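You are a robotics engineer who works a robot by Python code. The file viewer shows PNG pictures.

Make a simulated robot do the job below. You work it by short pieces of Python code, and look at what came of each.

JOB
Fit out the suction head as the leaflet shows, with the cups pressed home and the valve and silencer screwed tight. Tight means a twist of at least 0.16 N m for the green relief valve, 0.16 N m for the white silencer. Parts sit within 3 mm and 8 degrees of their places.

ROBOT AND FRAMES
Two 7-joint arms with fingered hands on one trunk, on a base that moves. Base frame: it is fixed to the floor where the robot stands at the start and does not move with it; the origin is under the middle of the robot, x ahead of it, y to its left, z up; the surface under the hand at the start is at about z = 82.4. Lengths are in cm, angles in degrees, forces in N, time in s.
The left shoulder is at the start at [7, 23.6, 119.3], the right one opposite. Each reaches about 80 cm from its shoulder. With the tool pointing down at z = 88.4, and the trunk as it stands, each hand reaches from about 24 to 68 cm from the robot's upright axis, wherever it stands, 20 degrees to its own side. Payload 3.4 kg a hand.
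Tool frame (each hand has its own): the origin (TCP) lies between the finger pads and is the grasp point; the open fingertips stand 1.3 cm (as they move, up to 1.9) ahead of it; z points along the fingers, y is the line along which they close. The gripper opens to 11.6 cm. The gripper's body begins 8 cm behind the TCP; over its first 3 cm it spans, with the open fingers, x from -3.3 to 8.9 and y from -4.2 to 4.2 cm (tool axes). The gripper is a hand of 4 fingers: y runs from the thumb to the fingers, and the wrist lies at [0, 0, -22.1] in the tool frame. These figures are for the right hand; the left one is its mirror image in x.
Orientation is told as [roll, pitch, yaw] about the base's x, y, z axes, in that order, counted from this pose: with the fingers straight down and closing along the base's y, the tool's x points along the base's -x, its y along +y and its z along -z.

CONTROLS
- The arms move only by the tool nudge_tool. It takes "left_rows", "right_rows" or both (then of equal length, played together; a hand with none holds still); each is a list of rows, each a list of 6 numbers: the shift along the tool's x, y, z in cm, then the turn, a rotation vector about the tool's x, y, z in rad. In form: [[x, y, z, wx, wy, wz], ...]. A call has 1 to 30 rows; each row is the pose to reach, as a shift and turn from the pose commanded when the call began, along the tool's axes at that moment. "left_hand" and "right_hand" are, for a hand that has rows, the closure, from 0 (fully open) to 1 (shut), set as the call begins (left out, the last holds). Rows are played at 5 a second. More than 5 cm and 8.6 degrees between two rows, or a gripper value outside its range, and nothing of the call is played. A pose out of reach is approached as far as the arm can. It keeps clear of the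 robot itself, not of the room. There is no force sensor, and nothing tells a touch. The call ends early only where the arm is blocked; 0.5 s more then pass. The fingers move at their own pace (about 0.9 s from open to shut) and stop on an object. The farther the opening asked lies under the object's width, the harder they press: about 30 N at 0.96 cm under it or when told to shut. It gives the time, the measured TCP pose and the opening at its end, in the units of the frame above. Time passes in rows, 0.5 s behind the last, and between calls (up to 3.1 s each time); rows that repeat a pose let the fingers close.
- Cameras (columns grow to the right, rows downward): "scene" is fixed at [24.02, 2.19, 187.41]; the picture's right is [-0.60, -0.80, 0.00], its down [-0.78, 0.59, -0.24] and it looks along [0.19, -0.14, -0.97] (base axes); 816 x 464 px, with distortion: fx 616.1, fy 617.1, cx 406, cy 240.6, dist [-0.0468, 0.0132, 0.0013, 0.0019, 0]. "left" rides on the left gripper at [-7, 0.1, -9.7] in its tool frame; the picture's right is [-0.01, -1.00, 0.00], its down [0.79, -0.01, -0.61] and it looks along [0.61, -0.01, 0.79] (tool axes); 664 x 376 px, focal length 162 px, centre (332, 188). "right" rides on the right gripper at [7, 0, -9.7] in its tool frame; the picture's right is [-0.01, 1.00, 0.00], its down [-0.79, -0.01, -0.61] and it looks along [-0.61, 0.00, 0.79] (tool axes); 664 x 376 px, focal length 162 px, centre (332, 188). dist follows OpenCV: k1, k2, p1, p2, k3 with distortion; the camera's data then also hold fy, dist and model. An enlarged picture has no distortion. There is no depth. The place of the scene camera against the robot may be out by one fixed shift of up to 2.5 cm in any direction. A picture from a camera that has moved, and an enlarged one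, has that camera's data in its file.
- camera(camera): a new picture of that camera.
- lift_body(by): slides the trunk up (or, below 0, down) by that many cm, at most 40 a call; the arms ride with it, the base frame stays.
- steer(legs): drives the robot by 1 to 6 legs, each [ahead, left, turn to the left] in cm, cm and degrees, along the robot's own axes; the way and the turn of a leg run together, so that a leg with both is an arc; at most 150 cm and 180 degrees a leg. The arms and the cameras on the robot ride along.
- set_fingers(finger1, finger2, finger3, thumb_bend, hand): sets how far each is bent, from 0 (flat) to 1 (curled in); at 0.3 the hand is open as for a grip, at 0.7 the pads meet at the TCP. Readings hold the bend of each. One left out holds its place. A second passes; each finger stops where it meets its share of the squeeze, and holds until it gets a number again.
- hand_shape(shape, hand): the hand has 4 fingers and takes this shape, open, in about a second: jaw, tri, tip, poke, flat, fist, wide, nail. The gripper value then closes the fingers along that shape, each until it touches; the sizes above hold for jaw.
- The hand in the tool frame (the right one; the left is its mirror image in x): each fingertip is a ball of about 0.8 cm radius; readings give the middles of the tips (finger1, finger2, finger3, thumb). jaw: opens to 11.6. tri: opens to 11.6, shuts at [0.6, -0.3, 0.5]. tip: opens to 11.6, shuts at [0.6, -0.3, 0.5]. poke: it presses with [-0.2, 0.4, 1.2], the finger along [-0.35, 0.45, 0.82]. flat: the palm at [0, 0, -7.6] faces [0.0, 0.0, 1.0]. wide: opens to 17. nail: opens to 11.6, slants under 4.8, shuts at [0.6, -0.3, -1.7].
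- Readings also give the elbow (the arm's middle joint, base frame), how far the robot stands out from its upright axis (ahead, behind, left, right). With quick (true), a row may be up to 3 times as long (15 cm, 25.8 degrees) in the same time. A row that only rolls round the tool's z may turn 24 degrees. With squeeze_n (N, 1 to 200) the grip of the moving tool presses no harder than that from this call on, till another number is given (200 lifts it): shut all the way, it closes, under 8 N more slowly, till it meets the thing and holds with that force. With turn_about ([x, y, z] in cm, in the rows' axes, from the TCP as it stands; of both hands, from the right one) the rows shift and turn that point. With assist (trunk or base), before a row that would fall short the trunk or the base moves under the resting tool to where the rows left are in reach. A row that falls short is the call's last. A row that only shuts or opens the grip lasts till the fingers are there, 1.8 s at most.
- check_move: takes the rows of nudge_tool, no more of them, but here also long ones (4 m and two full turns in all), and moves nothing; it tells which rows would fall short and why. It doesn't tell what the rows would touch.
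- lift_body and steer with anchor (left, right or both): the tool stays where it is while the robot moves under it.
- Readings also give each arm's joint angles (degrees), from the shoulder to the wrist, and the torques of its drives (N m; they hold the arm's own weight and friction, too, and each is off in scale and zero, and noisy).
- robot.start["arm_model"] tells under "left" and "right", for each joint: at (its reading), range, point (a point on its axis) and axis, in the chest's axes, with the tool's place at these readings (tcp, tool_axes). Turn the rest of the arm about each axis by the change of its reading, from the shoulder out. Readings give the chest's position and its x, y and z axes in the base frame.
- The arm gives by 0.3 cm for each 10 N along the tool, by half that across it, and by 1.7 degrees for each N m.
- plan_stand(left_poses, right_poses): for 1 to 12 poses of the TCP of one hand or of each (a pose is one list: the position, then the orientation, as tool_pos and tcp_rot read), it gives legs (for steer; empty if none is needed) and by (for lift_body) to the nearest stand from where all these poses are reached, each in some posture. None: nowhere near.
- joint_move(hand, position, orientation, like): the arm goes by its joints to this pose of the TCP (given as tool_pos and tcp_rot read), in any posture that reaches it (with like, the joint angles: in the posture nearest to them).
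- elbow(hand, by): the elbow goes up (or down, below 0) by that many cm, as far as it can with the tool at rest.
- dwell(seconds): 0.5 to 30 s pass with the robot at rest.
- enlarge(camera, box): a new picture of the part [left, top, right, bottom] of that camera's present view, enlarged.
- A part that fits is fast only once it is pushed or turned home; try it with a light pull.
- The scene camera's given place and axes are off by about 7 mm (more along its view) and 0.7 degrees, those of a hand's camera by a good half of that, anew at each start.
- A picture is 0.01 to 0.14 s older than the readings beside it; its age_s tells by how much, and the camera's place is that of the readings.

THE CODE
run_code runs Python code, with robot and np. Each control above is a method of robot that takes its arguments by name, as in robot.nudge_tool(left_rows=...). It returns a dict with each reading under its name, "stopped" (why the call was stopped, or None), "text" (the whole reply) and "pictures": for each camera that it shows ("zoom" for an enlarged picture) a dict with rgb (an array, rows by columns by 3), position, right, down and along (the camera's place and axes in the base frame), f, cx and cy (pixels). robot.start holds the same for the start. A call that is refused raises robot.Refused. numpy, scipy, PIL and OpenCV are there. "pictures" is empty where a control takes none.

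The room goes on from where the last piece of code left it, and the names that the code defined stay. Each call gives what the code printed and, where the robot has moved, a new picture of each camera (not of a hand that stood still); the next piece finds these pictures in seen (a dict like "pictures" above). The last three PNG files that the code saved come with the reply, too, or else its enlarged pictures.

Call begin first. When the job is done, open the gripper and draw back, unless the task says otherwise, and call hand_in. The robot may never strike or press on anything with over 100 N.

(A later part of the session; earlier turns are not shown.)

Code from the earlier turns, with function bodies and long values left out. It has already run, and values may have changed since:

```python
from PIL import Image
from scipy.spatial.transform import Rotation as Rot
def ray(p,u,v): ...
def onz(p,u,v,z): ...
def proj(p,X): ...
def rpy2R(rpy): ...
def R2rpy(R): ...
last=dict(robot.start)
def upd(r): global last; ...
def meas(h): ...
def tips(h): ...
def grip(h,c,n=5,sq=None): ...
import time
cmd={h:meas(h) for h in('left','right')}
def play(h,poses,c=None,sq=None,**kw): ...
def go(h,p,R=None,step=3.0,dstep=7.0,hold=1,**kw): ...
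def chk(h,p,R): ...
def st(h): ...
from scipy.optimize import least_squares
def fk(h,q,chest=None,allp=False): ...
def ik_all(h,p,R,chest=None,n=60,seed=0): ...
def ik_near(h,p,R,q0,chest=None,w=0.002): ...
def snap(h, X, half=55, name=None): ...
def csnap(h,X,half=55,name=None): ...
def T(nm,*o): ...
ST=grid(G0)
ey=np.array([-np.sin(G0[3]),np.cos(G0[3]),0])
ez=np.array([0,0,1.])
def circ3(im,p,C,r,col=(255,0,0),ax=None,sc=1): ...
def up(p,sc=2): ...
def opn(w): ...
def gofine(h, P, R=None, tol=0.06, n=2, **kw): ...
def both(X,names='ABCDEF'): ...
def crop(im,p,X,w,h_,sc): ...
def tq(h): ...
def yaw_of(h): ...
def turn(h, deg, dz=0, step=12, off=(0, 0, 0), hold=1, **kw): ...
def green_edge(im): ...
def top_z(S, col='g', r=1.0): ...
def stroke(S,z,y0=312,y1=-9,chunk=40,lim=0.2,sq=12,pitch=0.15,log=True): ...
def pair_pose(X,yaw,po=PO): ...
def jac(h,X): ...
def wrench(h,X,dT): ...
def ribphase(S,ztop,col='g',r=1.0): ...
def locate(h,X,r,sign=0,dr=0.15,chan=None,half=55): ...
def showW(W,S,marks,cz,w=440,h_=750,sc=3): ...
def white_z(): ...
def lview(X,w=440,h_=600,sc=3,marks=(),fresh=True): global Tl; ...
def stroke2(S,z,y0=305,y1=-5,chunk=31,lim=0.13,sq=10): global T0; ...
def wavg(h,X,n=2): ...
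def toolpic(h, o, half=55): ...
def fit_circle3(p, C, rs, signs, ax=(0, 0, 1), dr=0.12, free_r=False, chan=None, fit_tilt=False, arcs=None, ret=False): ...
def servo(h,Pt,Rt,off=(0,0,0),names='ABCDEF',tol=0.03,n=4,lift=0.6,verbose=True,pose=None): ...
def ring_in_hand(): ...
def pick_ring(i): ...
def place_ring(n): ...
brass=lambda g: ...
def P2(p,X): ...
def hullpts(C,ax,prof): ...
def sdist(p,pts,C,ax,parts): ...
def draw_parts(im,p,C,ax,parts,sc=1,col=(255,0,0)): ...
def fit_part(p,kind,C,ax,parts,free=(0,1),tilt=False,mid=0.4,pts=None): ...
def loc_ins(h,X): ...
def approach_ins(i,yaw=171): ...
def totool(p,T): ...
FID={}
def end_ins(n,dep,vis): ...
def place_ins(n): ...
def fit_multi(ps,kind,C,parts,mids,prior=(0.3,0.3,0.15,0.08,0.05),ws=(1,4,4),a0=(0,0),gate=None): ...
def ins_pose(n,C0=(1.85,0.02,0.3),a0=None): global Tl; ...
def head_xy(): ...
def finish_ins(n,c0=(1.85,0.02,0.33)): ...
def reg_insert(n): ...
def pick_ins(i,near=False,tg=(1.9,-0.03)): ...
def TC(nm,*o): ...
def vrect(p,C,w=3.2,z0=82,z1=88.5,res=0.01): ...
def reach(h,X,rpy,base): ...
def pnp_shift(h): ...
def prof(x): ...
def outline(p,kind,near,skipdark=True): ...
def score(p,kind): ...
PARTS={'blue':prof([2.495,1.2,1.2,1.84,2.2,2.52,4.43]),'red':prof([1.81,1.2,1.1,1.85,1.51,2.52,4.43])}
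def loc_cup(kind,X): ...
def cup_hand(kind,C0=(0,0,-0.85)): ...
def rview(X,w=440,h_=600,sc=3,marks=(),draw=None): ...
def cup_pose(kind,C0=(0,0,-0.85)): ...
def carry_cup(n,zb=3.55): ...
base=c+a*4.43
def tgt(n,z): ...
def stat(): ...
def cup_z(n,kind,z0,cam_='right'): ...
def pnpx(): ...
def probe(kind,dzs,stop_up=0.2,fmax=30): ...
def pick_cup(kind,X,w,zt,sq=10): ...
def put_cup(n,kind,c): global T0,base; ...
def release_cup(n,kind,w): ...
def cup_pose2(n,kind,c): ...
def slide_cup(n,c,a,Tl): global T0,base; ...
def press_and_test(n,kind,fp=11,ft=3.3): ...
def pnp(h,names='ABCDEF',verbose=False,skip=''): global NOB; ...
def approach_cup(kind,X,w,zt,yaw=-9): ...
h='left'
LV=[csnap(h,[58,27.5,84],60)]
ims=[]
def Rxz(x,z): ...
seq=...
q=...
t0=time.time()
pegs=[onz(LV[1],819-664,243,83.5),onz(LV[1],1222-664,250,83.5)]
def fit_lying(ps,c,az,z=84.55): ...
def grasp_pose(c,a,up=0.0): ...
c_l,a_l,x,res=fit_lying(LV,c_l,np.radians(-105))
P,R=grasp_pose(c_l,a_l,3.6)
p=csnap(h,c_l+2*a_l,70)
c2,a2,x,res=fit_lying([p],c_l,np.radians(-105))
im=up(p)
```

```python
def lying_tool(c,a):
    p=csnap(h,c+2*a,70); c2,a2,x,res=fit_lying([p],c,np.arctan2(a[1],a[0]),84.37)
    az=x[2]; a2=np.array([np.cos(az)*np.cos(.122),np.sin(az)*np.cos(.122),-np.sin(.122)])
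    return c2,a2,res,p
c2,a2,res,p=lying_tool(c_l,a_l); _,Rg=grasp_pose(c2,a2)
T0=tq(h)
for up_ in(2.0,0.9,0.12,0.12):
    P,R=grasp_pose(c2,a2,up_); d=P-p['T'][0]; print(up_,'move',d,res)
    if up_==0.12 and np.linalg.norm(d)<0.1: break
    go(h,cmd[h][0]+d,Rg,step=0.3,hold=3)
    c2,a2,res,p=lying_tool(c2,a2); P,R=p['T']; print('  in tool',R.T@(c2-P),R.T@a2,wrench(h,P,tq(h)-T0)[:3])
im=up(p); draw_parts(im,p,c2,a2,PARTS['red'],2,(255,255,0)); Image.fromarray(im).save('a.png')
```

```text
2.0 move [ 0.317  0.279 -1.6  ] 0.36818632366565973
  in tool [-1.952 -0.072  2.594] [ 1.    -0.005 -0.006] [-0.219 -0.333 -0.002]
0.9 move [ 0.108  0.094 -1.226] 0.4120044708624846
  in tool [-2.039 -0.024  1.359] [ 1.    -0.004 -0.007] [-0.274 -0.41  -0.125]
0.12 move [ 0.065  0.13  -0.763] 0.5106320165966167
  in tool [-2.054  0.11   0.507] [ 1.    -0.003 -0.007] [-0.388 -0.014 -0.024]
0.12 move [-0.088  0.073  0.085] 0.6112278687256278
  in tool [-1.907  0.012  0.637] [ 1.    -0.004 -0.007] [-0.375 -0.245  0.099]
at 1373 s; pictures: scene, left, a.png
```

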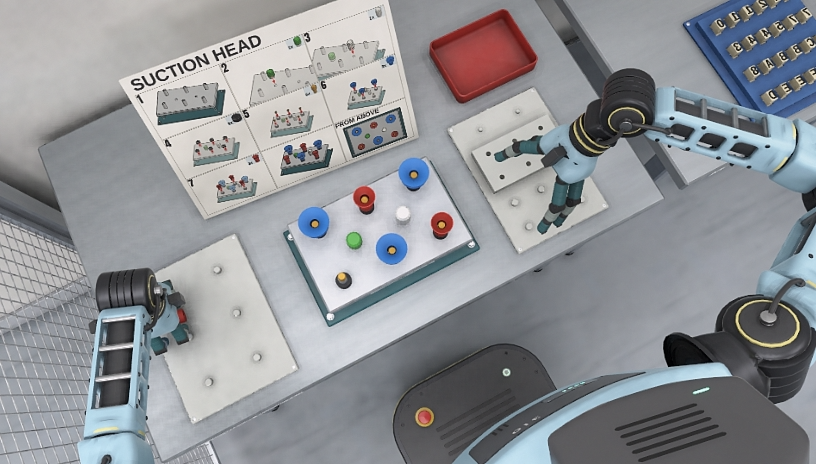

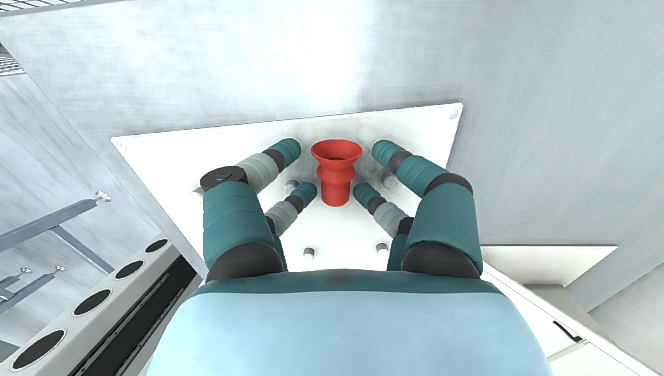

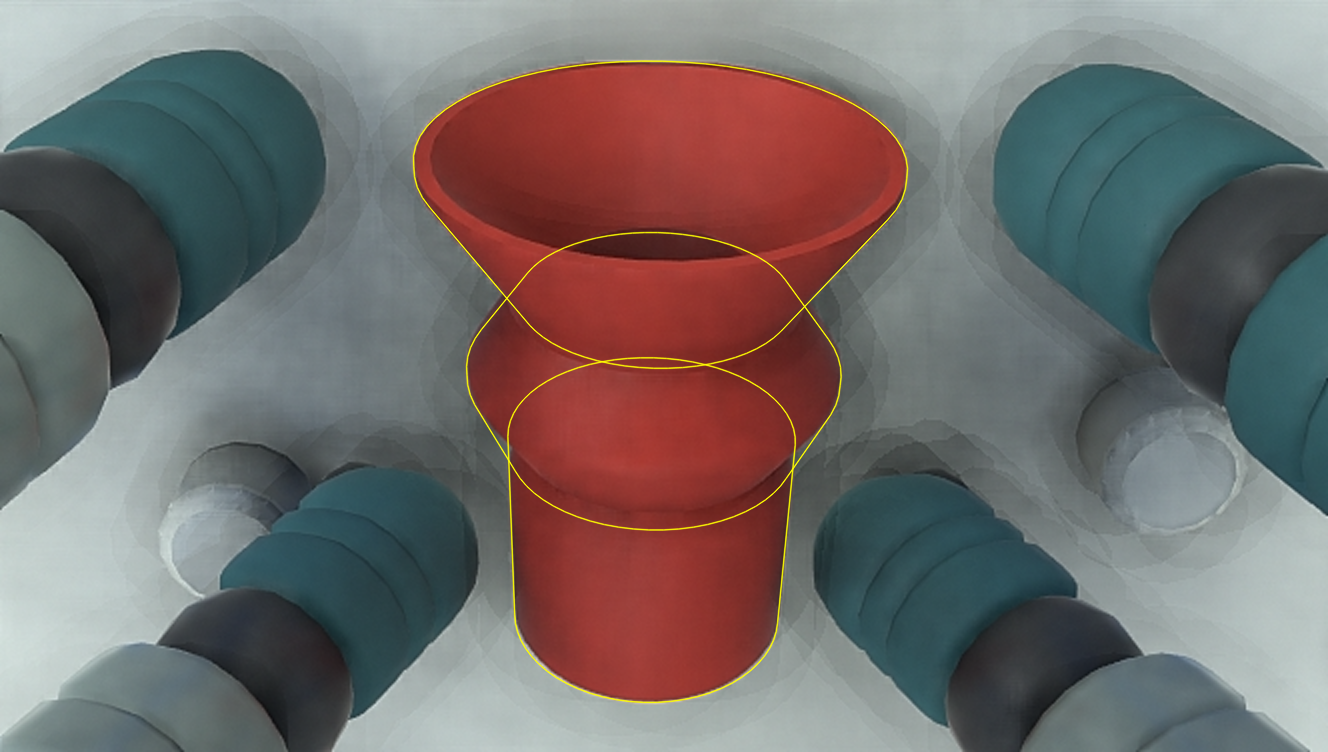

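```python
import inspect
print(cmd['left']); print(meas('left')); print(c2,a2)
```

```text
(array([58.576, 27.554, 84.657]), array([[-0.254, -0.967,  0.031],
       [-0.96 ,  0.255,  0.118],
       [-0.122,  0.   , -0.993]]))
(array([58.26, 27.7 , 84.76]), array([[-0.258, -0.966,  0.031],
       [-0.958,  0.26 ,  0.123],
       [-0.127,  0.002, -0.992]]))
[58.797 29.666 84.37 ] [-0.255 -0.959 -0.122]
at 1373 s; pictures: none, as the robot has not moved
```

```python
print(last.keys())
print(tips('left'))
P,R=meas('left'); print((tips('left')-P)@R)
p=toolpic('left',[0,0,0],80); im=up(p,1); Image.fromarray(im).save('a.png')
print({k:last[k] for k in last if 'bend' in k or 'open' in k or 'shape' in k or 'joint' in k})
print(PARTS['red'])
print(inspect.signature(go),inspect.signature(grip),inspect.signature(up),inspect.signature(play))
```

```text
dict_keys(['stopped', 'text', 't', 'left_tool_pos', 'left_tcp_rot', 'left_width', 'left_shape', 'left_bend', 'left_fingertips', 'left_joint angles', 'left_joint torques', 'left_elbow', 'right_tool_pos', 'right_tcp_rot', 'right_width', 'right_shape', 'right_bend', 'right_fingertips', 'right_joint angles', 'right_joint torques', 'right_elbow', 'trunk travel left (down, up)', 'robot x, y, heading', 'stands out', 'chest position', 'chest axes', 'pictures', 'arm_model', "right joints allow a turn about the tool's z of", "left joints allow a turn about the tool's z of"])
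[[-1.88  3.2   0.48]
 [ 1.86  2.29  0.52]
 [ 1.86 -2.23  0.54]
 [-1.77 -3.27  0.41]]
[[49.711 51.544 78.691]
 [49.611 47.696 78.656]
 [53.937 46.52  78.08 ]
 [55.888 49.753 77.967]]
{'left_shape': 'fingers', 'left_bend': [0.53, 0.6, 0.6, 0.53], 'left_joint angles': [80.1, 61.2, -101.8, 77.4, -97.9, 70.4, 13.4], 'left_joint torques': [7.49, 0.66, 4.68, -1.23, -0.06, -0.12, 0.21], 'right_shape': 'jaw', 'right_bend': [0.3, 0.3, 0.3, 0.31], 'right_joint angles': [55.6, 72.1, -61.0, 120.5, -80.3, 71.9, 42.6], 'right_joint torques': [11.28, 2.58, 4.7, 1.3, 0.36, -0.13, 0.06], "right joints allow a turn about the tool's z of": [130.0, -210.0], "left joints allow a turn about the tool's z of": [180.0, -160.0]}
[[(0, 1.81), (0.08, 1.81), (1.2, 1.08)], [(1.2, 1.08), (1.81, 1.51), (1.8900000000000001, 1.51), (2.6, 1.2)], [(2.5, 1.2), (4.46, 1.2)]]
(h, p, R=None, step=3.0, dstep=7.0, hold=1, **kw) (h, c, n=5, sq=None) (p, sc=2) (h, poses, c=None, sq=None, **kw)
at 1373 s; pictures: a.png
```

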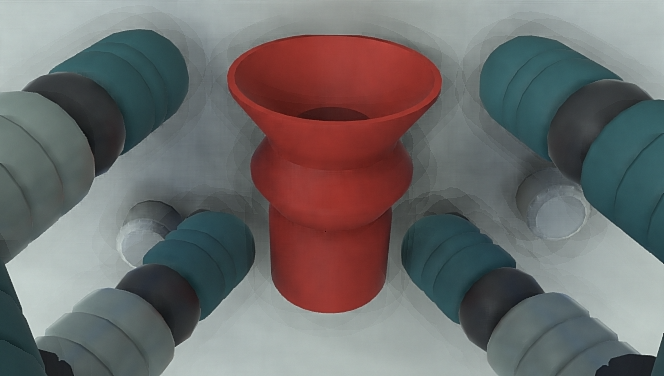

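```python
h='left'
print({k:v.round(2) for k,v in ST.items()})
Rc=cmd[h][1]
go(h,cmd[h][0]+Rc@[0.08,0,0.08],step=0.1,hold=2,sq=8)
r=robot.set_fingers(finger2=0.69,finger3=0.69,hand='left'); upd(r); print(r['left_bend'],tips('left'))
p=toolpic('left',[0,0,0],80); im=up(p,1); Image.fromarray(im).save('a.png')
```

```text
{'A': array([54.52, -1.61, 92.43]), 'B': array([ 53.11, -10.48,  92.43]), 'C': array([ 51.7 , -19.34,  92.43]), 'D': array([45.06, -0.11, 92.43]), 'E': array([43.65, -8.98, 92.43]), 'F': array([ 42.25, -17.84,  92.43])}
[0.53, 0.63, 0.62, 0.53] [[-1.88  3.2   0.48]
 [ 1.9   1.8   0.54]
 [ 1.9  -1.85  0.69]
 [-1.77 -3.27  0.41]]
at 1375 s; pictures: scene, a.png
```

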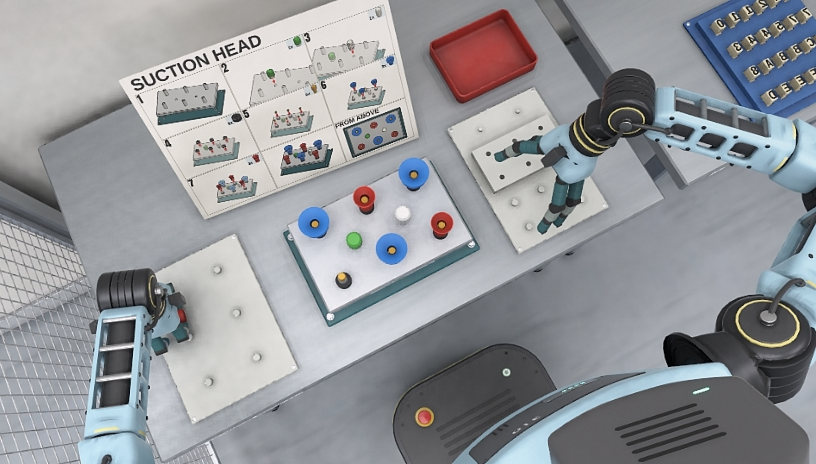

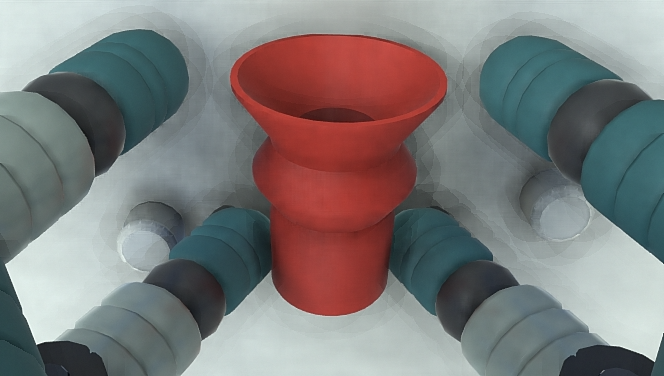

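```python
r=robot.set_fingers(finger1=0.64,thumb_bend=0.64,hand='left'); upd(r); print(r['left_bend'],tips('left'))
p=toolpic('left',[0,0,0],80); im=up(p,1); Image.fromarray(im).save('a.png')
```

```text
[0.56, 0.63, 0.62, 0.64] [[-1.88  2.79  0.65]
 [ 1.9   1.8   0.54]
 [ 1.84 -1.77  0.64]
 [-1.9  -1.83  0.52]]
at 1377 s; pictures: scene, left, a.png
```

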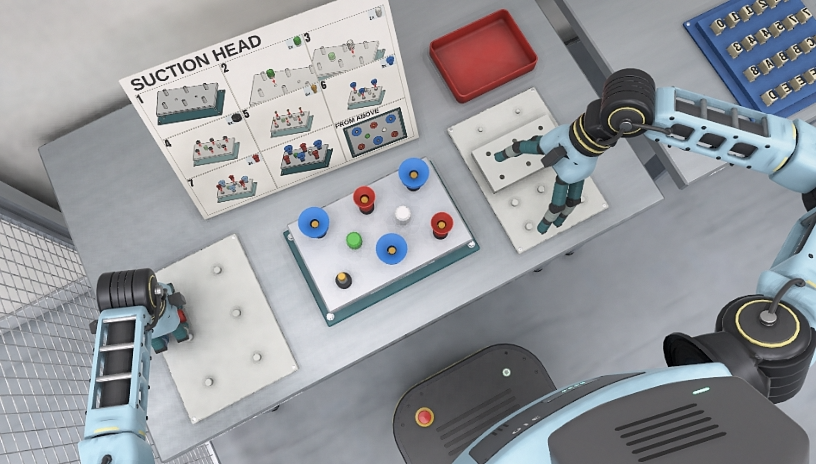

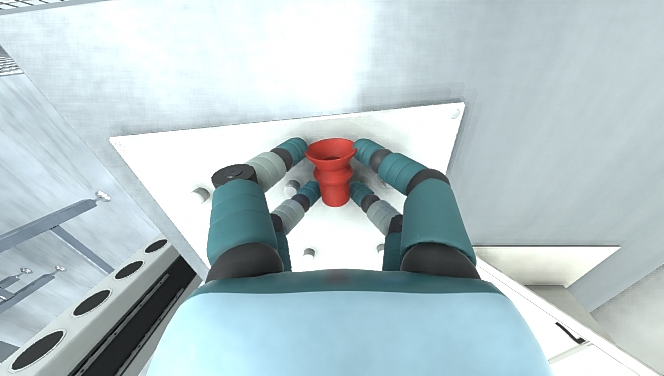

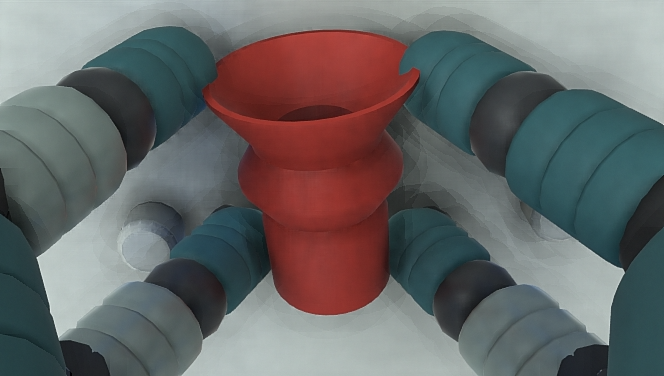

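```python
r=robot.set_fingers(thumb_bend=0.60,hand='left'); upd(r); print(r['left_bend'],tips('left'))
r=robot.dwell(seconds=0.5); upd(r); print(r['left_bend'],tips('left'))
p=toolpic('left',[0,0,0],80); im=up(p,1); Image.fromarray(im).save('a.png')
import linecache
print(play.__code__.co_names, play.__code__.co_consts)
```

```text
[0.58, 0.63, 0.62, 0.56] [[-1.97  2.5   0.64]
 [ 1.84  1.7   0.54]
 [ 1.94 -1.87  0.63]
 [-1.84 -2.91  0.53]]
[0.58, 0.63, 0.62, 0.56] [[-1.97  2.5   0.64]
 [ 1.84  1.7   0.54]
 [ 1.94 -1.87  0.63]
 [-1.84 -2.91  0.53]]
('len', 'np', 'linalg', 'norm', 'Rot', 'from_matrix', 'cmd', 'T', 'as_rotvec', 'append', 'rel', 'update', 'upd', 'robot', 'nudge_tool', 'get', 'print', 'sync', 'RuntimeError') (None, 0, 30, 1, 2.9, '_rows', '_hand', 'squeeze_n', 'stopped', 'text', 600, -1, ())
at 1378 s; pictures: scene, left, a.png
```

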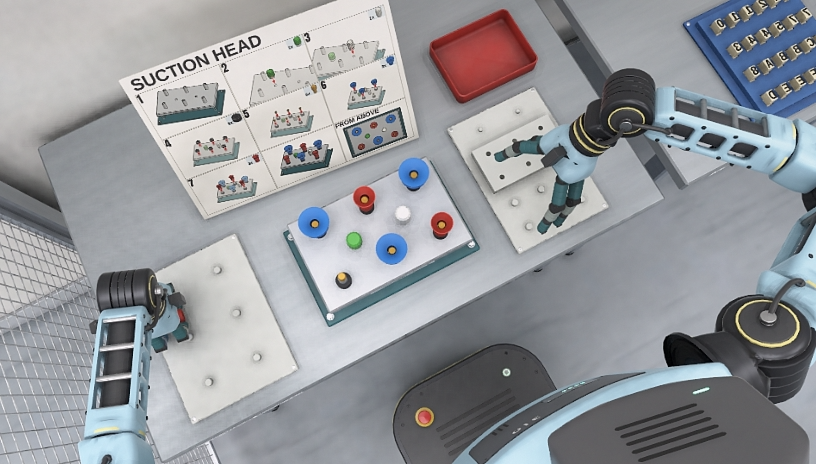

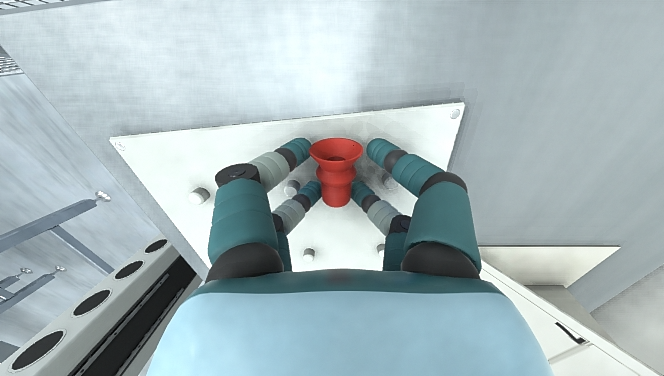

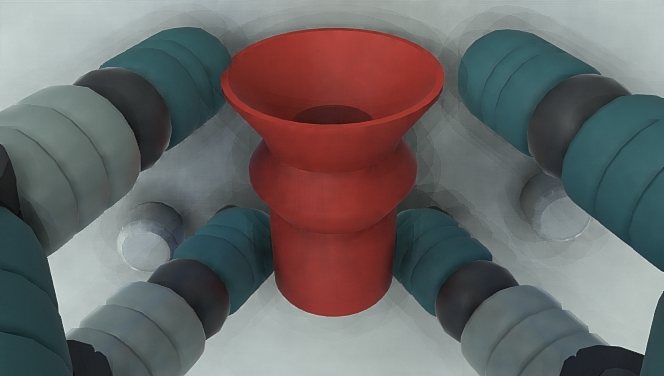

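```python
r=robot.set_fingers(thumb_bend=0.61,hand='left'); upd(r); print(r['left_bend'],tips('left')); print(r['text'][:900])
p=toolpic('left',[0,0,0],80); im=up(p,1); Image.fromarray(im).save('a.png')
```

```text
[0.58, 0.63, 0.62, 0.62] [[-1.88  2.4   0.59]
 [ 1.84  1.7   0.54]
 [ 1.82 -1.78  0.62]
 [-1.87 -2.08  0.5 ]]
t: 1379.2
left_tool_pos: [58.35, 27.68, 84.7]
left_tcp_rot: [0.1, -7.3, 74.9]
left_width: 3.04
left_shape: fingers
left_bend: [0.58, 0.63, 0.62, 0.62]
left_fingertips: [[-1.88, 2.4, 0.59], [1.84, 1.7, 0.54], [1.82, -1.78, 0.62], [-1.87, -2.08, 0.5]]
left_joint angles: [80.0, 61.2, -101.9, 77.4, -98.0, 70.2, 13.5]
left_joint torques: [7.49, 0.76, 4.68, -1.26, -0.01, -0.12, 0.23]
left_elbow: [30.52, 34.85, 117.78]
right_tool_pos: [38.22, -32.19, 96.75]
right_tcp_rot: [0.3, -28.2, 81.1]
right_width: 11.44
right_shape: jaw
right_bend: [0.3, 0.3, 0.3, 0.31]
right_fingertips: [[2.01, 6.53, 0.47], [-1.88, 6.64, 0.4], [-1.95, -6.62, 0.52], [1.94, -6.62, 0.4]]
right_joint angles: [55.6, 72.1, -61.0, 120.5, -80.3, 71.9, 42.6]
right_joint torques: [11.19, 2.7, 4.83, 1.49, 0.36, -0.14, 0.06]
right_elbow: [10.03, -58.16, 116.31]
trunk travel left (down, up): [-71.8, 22.2]
robot x, y, heading: [1.71,
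at 1379 s; pictures: scene, left, a.png
```

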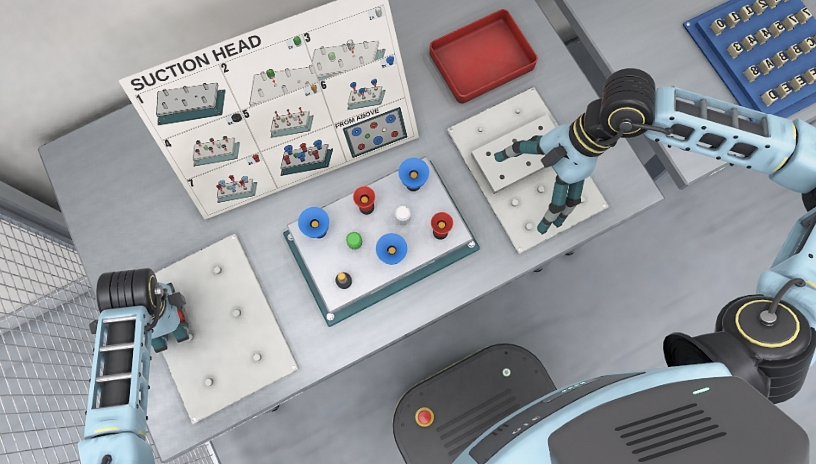

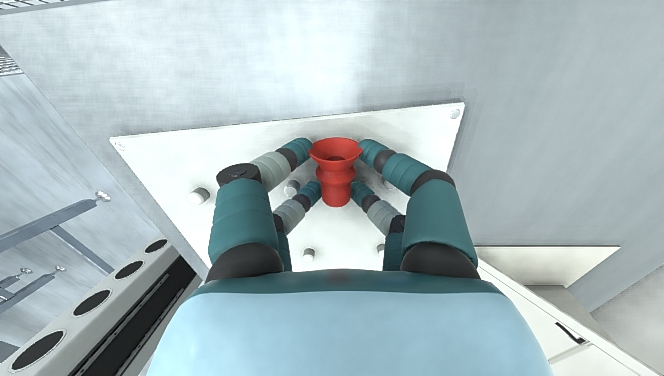

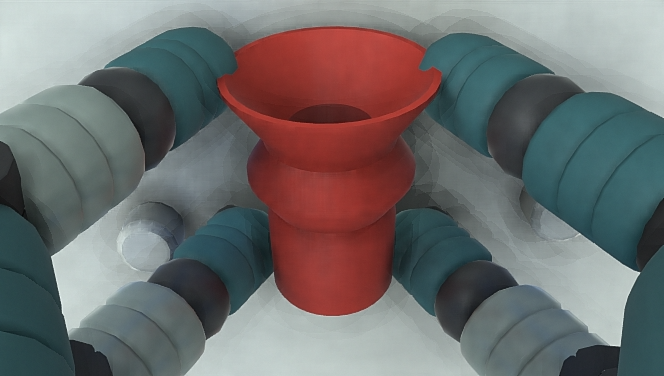

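```python
go(h,cmd[h][0]+[0,0,1.0],step=0.3,hold=1)
p=toolpic('left',[0,0,0],80); im=up(p,1)
go(h,cmd[h][0]+[0,0,2.5],step=0.5,hold=2)
p=toolpic('left',[0,0,0],80); im2=up(p,1); Image.fromarray(np.hstack([im,im2])).save('a.png'); print(last['left_bend'],tips('left'),meas(h)[0])
```

```text
[0.59, 0.63, 0.62, 0.61] [[-1.93  2.37  0.61]
 [ 1.84  1.7   0.54]
 [ 1.85 -1.85  0.59]
 [-1.89 -2.16  0.54]] [58.3  27.59 88.15]
at 1383 s; pictures: scene, left, a.png
```

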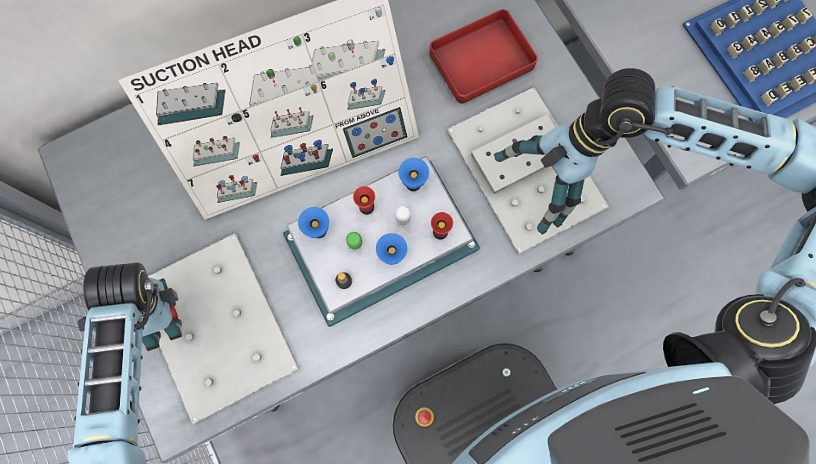

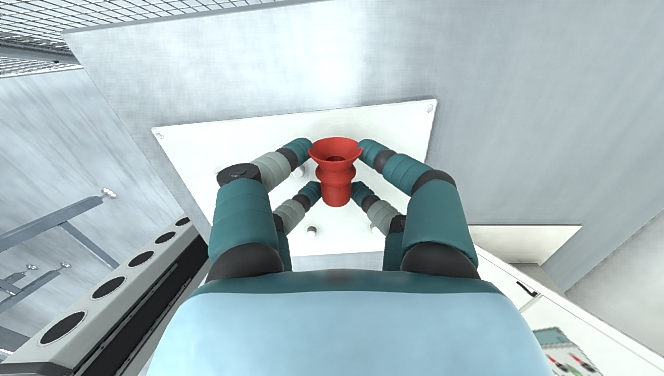

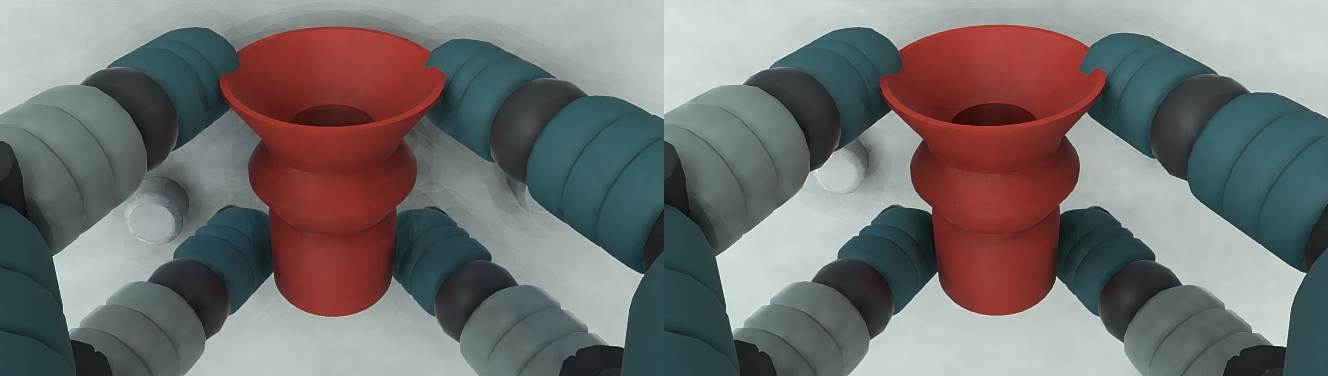

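```python
go(h,cmd[h][0]+[0,0,4],step=1,hold=0)
go(h,[52,20,103],[0,0,81],step=2,dstep=4,hold=2)
print(last['left_joint angles'],last["left joints allow a turn about the tool's z of"])
RL=Rxz(-ez,-ey); print(RL)
from scipy.spatial.transform import Slerp
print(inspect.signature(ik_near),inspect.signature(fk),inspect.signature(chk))
q=np.array(last['left_joint angles'])
Rs=[rpy2R([0,0,81]),rpy2R([0,0,150]),RL]; Ps=[np.array([52,20,103.]),np.array([52,20,104.]),np.array([48,14,104.])]
for i in range(2):
    sl=Slerp([0,1],Rot.from_matrix([Rs[i],Rs[i+1]]))
    for t in np.linspace(0,1,7)[1:]:
        o=ik_near(h,Ps[i]*(1-t)+Ps[i+1]*t,sl(t).as_matrix(),q); print(i,round(t,2),o); q=np.array(o[0] if isinstance(o,tuple) else o)
```

```text
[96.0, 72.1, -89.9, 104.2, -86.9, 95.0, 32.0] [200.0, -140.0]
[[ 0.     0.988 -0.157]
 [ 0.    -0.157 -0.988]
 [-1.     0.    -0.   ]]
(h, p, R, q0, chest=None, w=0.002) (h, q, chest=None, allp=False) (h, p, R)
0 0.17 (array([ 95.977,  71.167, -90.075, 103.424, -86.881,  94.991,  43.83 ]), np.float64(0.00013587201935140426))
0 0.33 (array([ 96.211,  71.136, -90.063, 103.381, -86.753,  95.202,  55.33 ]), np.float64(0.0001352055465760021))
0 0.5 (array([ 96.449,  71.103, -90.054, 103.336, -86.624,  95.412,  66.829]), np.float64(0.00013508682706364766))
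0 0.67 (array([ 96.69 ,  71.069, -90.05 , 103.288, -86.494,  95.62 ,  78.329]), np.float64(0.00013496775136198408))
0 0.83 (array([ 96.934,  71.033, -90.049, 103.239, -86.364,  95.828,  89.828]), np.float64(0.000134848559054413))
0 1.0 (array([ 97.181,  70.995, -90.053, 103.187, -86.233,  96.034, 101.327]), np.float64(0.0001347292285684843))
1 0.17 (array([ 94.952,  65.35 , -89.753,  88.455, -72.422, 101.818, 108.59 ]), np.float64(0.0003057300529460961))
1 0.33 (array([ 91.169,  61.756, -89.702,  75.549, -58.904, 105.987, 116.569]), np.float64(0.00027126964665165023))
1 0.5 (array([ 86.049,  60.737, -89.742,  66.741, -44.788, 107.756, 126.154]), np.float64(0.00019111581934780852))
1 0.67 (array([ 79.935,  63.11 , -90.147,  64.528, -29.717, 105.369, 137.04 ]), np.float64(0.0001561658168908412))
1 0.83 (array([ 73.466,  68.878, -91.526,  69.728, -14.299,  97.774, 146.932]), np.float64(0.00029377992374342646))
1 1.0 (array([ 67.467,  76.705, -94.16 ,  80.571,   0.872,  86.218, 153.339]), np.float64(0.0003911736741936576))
at 1387 s; pictures: scene, left
```

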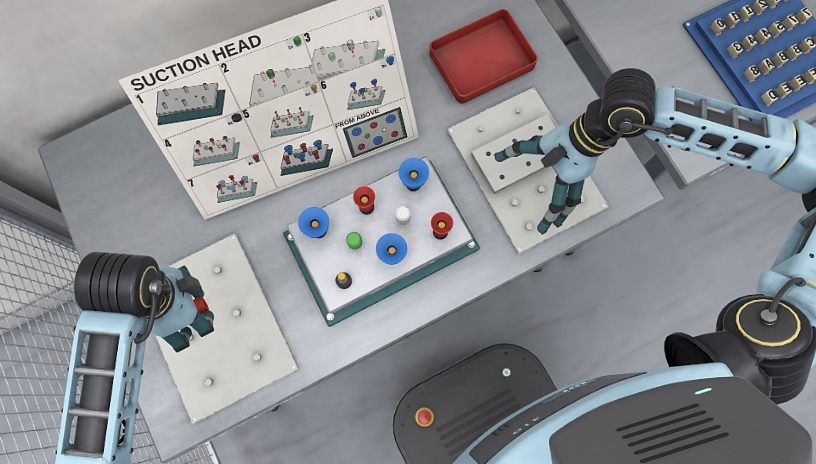

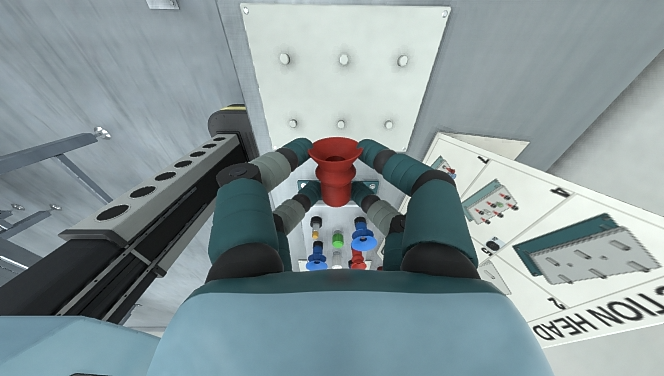

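```python
print([j['range'] for j in robot.start['arm_model']['left']['joints']] if 'joints' in robot.start['arm_model']['left'] else robot.start['arm_model']['left'])
go(h,[52,20,104],[0,0,150],step=2,dstep=5,hold=1); print(last['left_joint angles'],tips(h))
print(chk(h,[48,14,104],RL))
```

```text
{'at': [122.77, 29.3, -75.26, 114.89, -50.05, 103.12, 4.31], 'range': [[-66.0, 170.0], [-23.0, 147.0], [-147.0, 147.0], [2.0, 144.0], [-164.0, 164.0], [-115.0, 115.0], [-172.0, 172.0]], 'point': [[6.8, 17.01, 0.01], [6.8, 23.7, 0.0], [12.81, 27.72, 3.88], [27.58, 34.68, 14.29], [29.09, 25.51, 18.3], [27.58, 5.47, 23.02], [27.6, 5.46, 17.52]], 'axis': [[0.0, -1.0, 0.0008], [-0.5427, 0.0007, 0.8399], [-0.7325, -0.4898, -0.4729], [0.6295, -0.2225, -0.7445], [0.073, 0.9708, -0.2285], [0.9972, -0.0743, 0.0028], [-0.0027, 0.0018, 1.0]], 'slides': [False, False, False, False, False, False, False], 'tcp': [27.64, 5.43, 0.88], 'tool_axes': [[-1.0, -0.0008, -0.0027], [-0.0008, 1.0, -0.0018], [0.0027, -0.0018, -1.0]]}
[94.8, 71.7, -86.9, 103.7, -86.8, 97.0, 101.3] [[-1.93  2.37  0.61]
 [ 1.84  1.7   0.54]
 [ 1.85 -1.85  0.59]
 [-1.89 -2.16  0.54]]
every row is in reach
left fingertips at the last pose, as now bent (base frame): [[50.0, 13.2, 106.0], [49.3, 13.3, 102.2], [45.9, 13.8, 102.2], [45.6, 14.0, 106.0]]
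at 1390 s; pictures: scene, left
```

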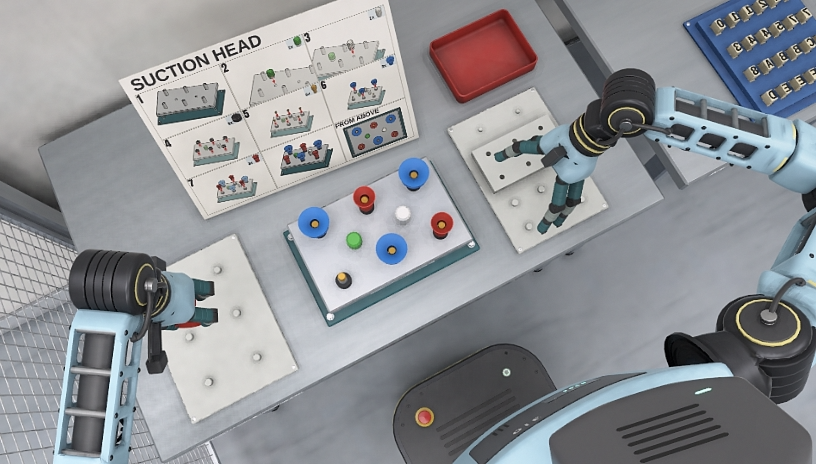

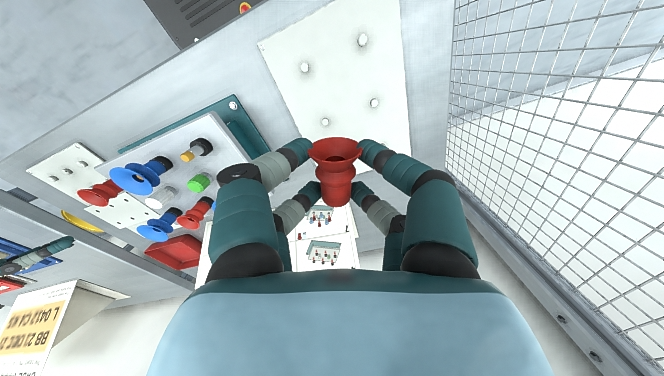

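```python
p=seen['left']
for uv in[(447,178),(500,238),(560,305),(620,368)]:
    o,d=ray(p,*uv); print(uv,[(o+d*(z-o[2])/d[2]).round(0) for z in(0,15,30)])
p=seen['scene']
for uv in[(0,228),(60,290),(200,440)]:
    o,d=ray(p,*uv); print('scene',uv,[(o+d*(z-o[2])/d[2]).round(0) for z in(0,15,82)])
q=np.array(last['left_joint angles'])
sl=Slerp([0,1],Rot.from_matrix([rpy2R([0,0,150]),RL]))
for t in np.linspace(0,1,5):
    q,e=ik_near(h,np.array([52,20,104.])*(1-t)+np.array([46,8,104.])*t,sl(t).as_matrix(),q); o=fk(h,q,allp=True); print(q.round(0)); print(np.round(o[2],1) if len(o)>2 else o)
```

```text
(447, 178) [array([160.,  71.,   0.]), array([145.,  65.,  15.]), array([130.,  58.,  30.])]
(500, 238) [array([280., 115.,   0.]), array([249., 103.,  15.]), array([218.,  91.,  30.])]
(560, 305) [array([592., 230.,   0.]), array([520., 203.,  15.]), array([448., 175.,  30.])]
(620, 368) [array([2077.,  791.,    0.]), array([1809.,  690.,   15.]), array([1541.,  588.,   30.])]
scene (0, 228) [array([142.,  77.,   0.]), array([133.,  71.,  15.]), array([91., 44., 82.])]
scene (60, 290) [array([113.,  71.,   0.]), array([106.,  65.,  15.]), array([74., 41., 82.])]
scene (200, 440) [array([49., 59.,  0.]), array([47., 55., 15.]), array([38., 34., 82.])]
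[ 95.  71. -87. 103. -87.  97. 101.]
[[ 11.2   8.3 121.4]
 [ 12.2  14.9 121.3]
 [ 16.   22.2 121.5]
 [ 27.5  37.8 122.4]
 [ 36.6  33.6 123.7]
 [ 52.   20.  126.1]
 [ 52.   20.  120.6]]
[ 91.  63. -87.  84. -66. 104. 116.]
[[ 11.2   8.3 121.4]
 [ 12.2  14.9 121.3]
 [ 17.   21.6 121.4]
 [ 30.6  35.4 121.7]
 [ 40.4  33.  122.4]
 [ 58.2  22.6 124. ]
 [ 56.3  21.2 119. ]]
[ 84.  61. -87.  74. -45. 104. 131.]
[[ 11.2   8.3 121.4]
 [ 12.2  14.9 121.3]
 [ 17.2  21.5 120.9]
 [ 31.   34.9 119.8]
 [ 41.1  34.1 119.3]
 [ 60.3  26.6 118.2]
 [ 57.5  23.5 114.7]]
[ 75.  67. -89.  78. -22.  93. 146.]
[[ 11.2   8.3 121.4]
 [ 12.2  14.9 121.3]
 [ 16.4  22.  120.5]
 [ 28.5  36.8 118. ]
 [ 38.3  36.4 115.6]
 [ 57.3  29.7 110.8]
 [ 54.8  25.  109.1]]
[ 66.  78. -93.  94.   1.  74. 153.]
[[ 11.2   8.3 121.4]
 [ 12.2  14.9 121.3]
 [ 15.   22.6 120.6]
 [ 24.   39.5 117.6]
 [ 32.9  38.2 113.1]
 [ 49.5  29.9 104. ]
 [ 48.6  24.4 104. ]]
at 1390 s; pictures: none, as the robot has not moved
```

```python
go(h,[46,8,104],RL,step=1.5,dstep=4,hold=3); print(last['left_joint angles'],last['left_elbow'],tips(h),meas(h))
p=toolpic('left',[0,0,0],80); im=up(p,1); Image.fromarray(im).save('a.png')
P,R=meas(h); pr=snap('right',P+R@[4,0,-4],120); Image.fromarray(up(pr,2)[::-1,::-1]).save('b.png')
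```

```text
[69.5, 78.8, -96.8, 94.6, 1.2, 74.5, 152.4] [23.38, 39.39, 118.23] [[-1.84  2.31  0.66]
 [ 1.84  1.7   0.54]
 [ 1.85 -1.85  0.59]
 [-1.87 -2.01  0.47]] (array([ 45.66,   8.17, 104.09]), array([[ 0.002,  0.987, -0.16 ],
       [-0.   , -0.16 , -0.987],
       [-1.   ,  0.002, -0.   ]]))
at 1398 s; pictures: scene, left, a.png, b.png
```

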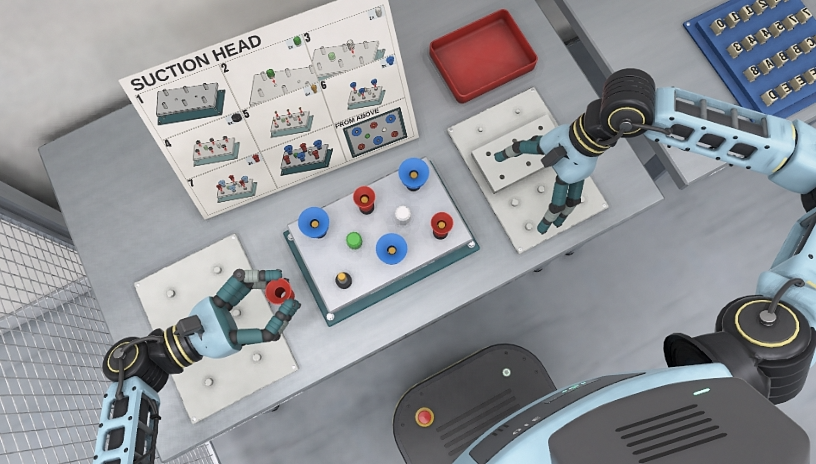

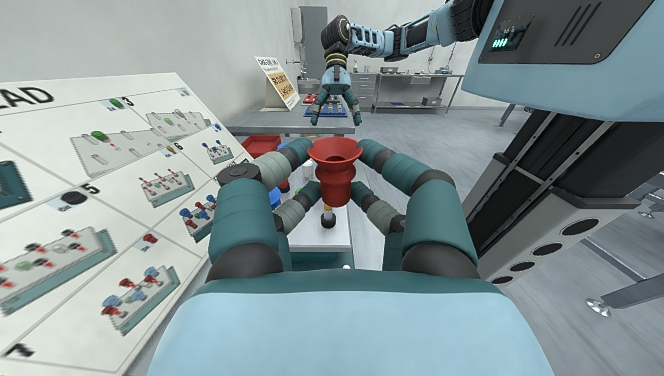

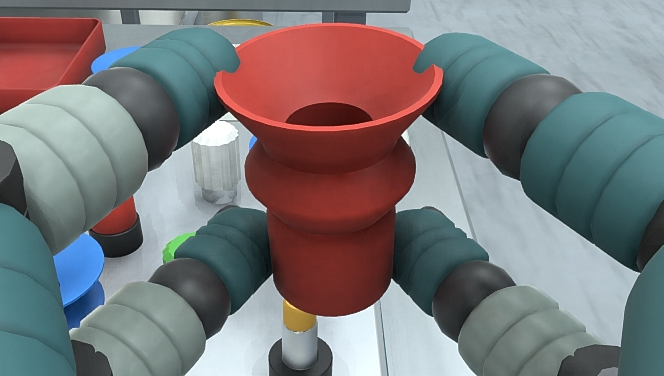

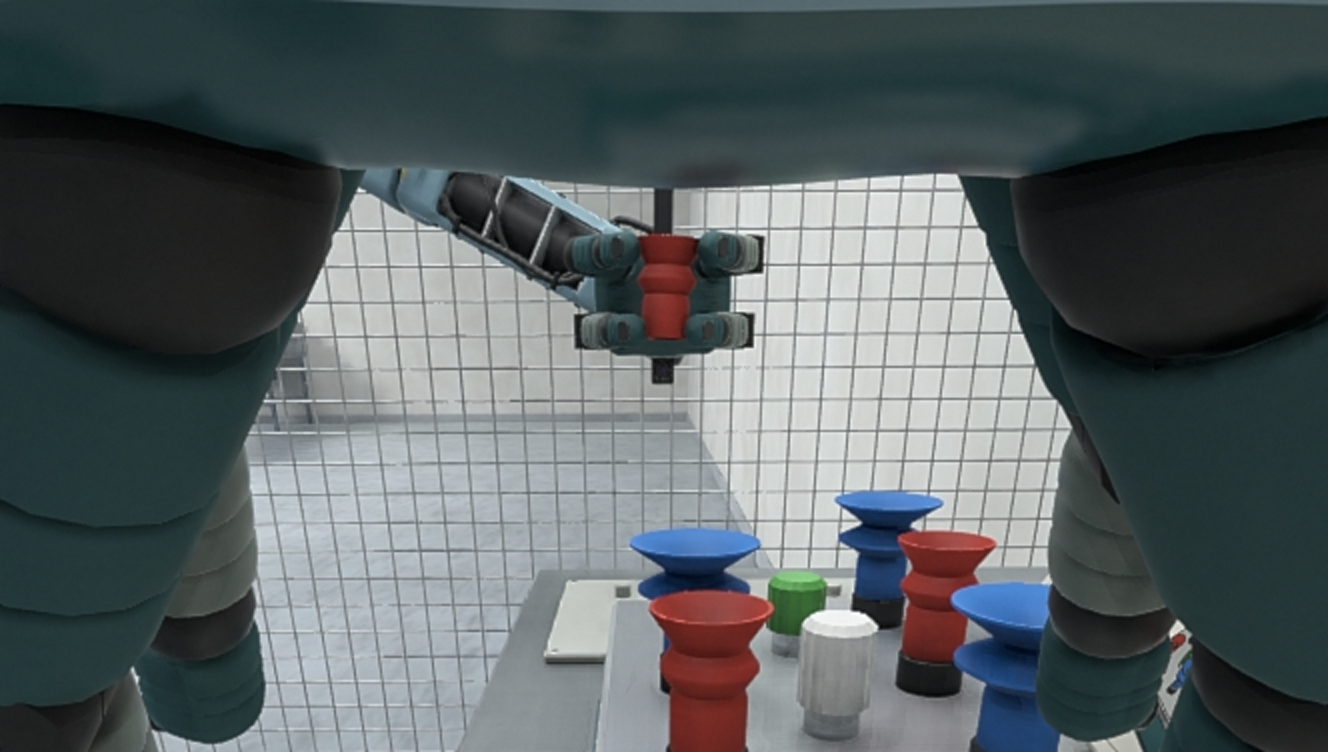

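```python
def fit_gen(ps,c,a,kind='red',seedd=(2.0,),gate=0.4,prior=(0.5,0.5,0.5,0.2,0.2),ws=None):
    c=np.array(c,float); a=np.array(a,float)/np.linalg.norm(a); u=np.cross(a,[0.1,1,0.2]); u/=np.linalg.norm(u); v=np.cross(a,u); pr=PARTS[kind]
    pts=[]
    for i,p in enumerate(ps):
        q=outline(p,kind,proj(p,c+a*seedd[min(i,len(seedd)-1)])); sc=p['f']/((c-p['position'])@p['along'])
        pts.append(q[np.abs(sdist(p,q,c,a,pr))<gate*sc])
    ws=ws or [1]*len(ps)
    def un(x): b=a+x[3]*u+x[4]*v; return c+x[:3],b/np.linalg.norm(b)
    def f(x): return np.r_[np.concatenate([w*sdist(p,q,*un(x),pr) for p,q,w in zip(ps,pts,ws)]),x/np.array(prior)]
    x=np.zeros(5)
    for fs in(8,3,1): s=least_squares(f,x,loss='cauchy',f_scale=fs,x_scale=[.1,.1,.1,.03,.03]); x=s.x
    return (*un(x),[(len(q),round(float(np.median(np.abs(sdist(p,q,*un(x),pr)))),2)) for p,q in zip(ps,pts)])
p=toolpic('left',[0,0,0],80); cc,aa,q=fit_gen([p],[-2,0.1,0.65],[1,0,0]); print(cc,aa,q,'base',cc+4.46*aa)
im=up(p,2); draw_parts(im,p,cc,aa,PARTS['red'],2,(255,255,0)); Image.fromarray(im).save('a.png')
print(chk('right',[30,-16,98],rpy2R([0,-28,45]))); print(last['stands out'],cmd['right'][0])
print(ik_near('right',np.array([30,-16,98.]),rpy2R([0,-28,45]),np.array(last['right_joint angles'])))
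```

```text
[-2.225  0.147  0.077] [ 0.997 -0.051  0.053] [(228, 0.32)] base [ 2.223 -0.078  0.312]
right hand would fall short: row 1 (row 1: joint 4 at its end (1 is at the shoulder); short by 7.0 cm and 14.0 degrees; the last pose is in reach with the trunk moved by 10.0 cm; with assist the robot looks for a place from which the rows are in reach)
right fingertips at the last pose, as now bent (base frame): [[24.1, -12.5, 96.7], [26.4, -10.2, 98.5], [35.8, -19.5, 98.4], [33.4, -21.9, 96.7]]
[47.7, 26.3, 55.7, 55.9] [ 38.3 -32.   97. ]
(array([  62.848,   43.783,  -75.634,  144.   , -121.497,   82.593,  131.07 ]), np.float64(2.8868149351831573))
at 1398 s; pictures: scene, a.png
```

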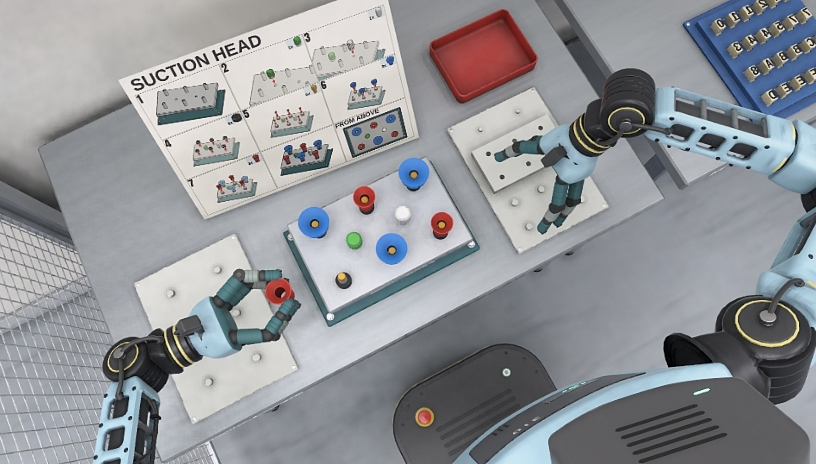

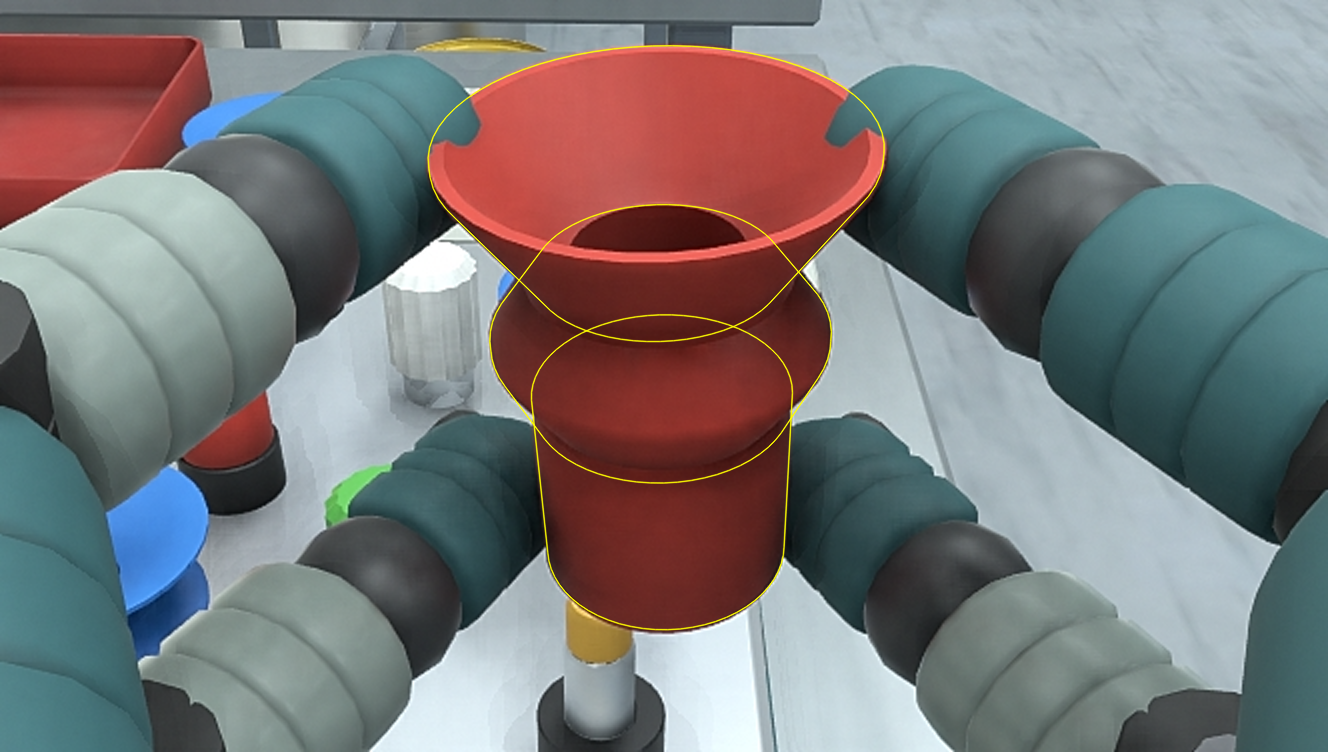

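```python
q0=np.array(last['right_joint angles'])
for P_,rp in[([33,-21,98],[0,-20,58]),([32,-19,98],[0,-12,55]),([33,-15,98],[0,-5,50]),([34,-22,98],[0,-25,62]),([31,-22,97],[0,-15,55])]:
    q,e=ik_near('right',np.array(P_,float),rpy2R(rp),q0); print(P_,rp,q.round(0),round(e,3)); chk('right',P_,rpy2R(rp))
```

```text
[33, -21, 98] [0, -20, 58] [  58.   55.  -64.  141. -107.   84.  104.] 0.001
[32, -19, 98] [0, -12, 55] [  64.   43.  -70.  138. -107.   94.  115.] 0.002
[33, -15, 98] [0, -5, 50] [  70.   28.  -75.  127. -104.  100.  126.] 0.002
[34, -22, 98] [0, -25, 62] [  55.   61.  -62.  141. -105.   75.   93.] 0.001
[31, -22, 97] [0, -15, 55] [  58.   54.  -66.  144. -109.   89.  110.] 0.001
at 1398 s; pictures: scene
```

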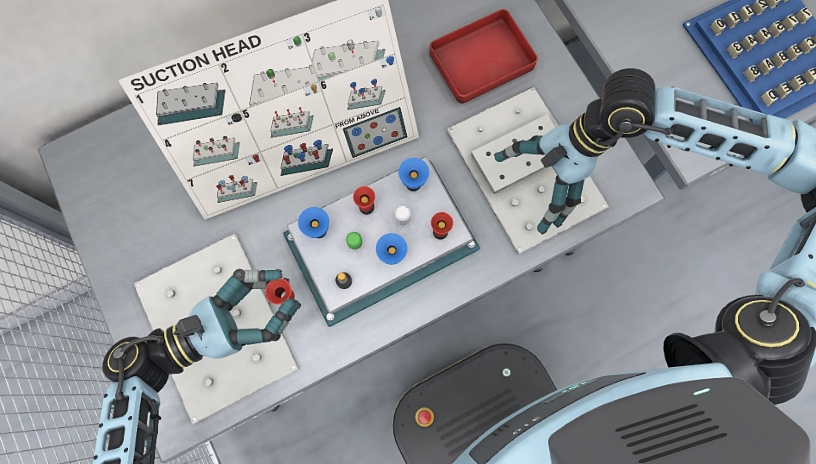

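```python
go('right',[33,-21,98],[0,-20,58],step=2.5,dstep=6,hold=1)
def inhand(c=None,a=None):
    global cc,aa,base
    p=toolpic('left',[0,0,0],80); cc,aa,q=fit_gen([p],cc,aa); base=cc+4.46*aa; print('  in hand lip',cc.round(2),'axis',aa.round(3),'base',base.round(2),q); return p
p=inhand()
def Rlev():
    v=np.cross(aa,[1.,0,0]); return RL@Rot.from_rotvec(v).as_matrix()
Rt=Rlev(); print(Rt@aa)
off=cmd[h][0]-meas(h)[0]
go(h,np.r_[ST['D'][:2],98.5]-Rt@base+off,Rt,step=2,dstep=3,hold=0)
go(h,np.r_[ST['D'][:2],96.0]-Rt@base+off,Rt,step=0.8,hold=3)
p=inhand(); Image.fromarray(up(p,1)).save('a.png')
Image.fromarray(rview(ST['D']+[0,0,2.5],700,700,3)).save('b.png'); print(NOB, meas(h), last['left_joint angles'])
```

```text
in hand lip [-2.23  0.15  0.07] axis [ 0.997 -0.05   0.053] base [ 2.22 -0.08  0.31] [(228, 0.33)]
[-0. -0. -1.]
  in hand lip [-2.24  0.14  0.06] axis [ 0.998 -0.047  0.047] base [ 2.21 -0.07  0.27] [(247, 0.38)]
["A'", "B'", "D'", "E'", "F'"] (array([45.13, -0.  , 98.18]), array([[ 0.056,  0.987, -0.153],
       [ 0.047, -0.156, -0.987],
       [-0.997,  0.048, -0.055]])) [63.8, 68.0, -96.9, 96.1, -0.1, 60.3, 144.6]
at 1404 s; pictures: scene, right, left, a.png, b.png
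```

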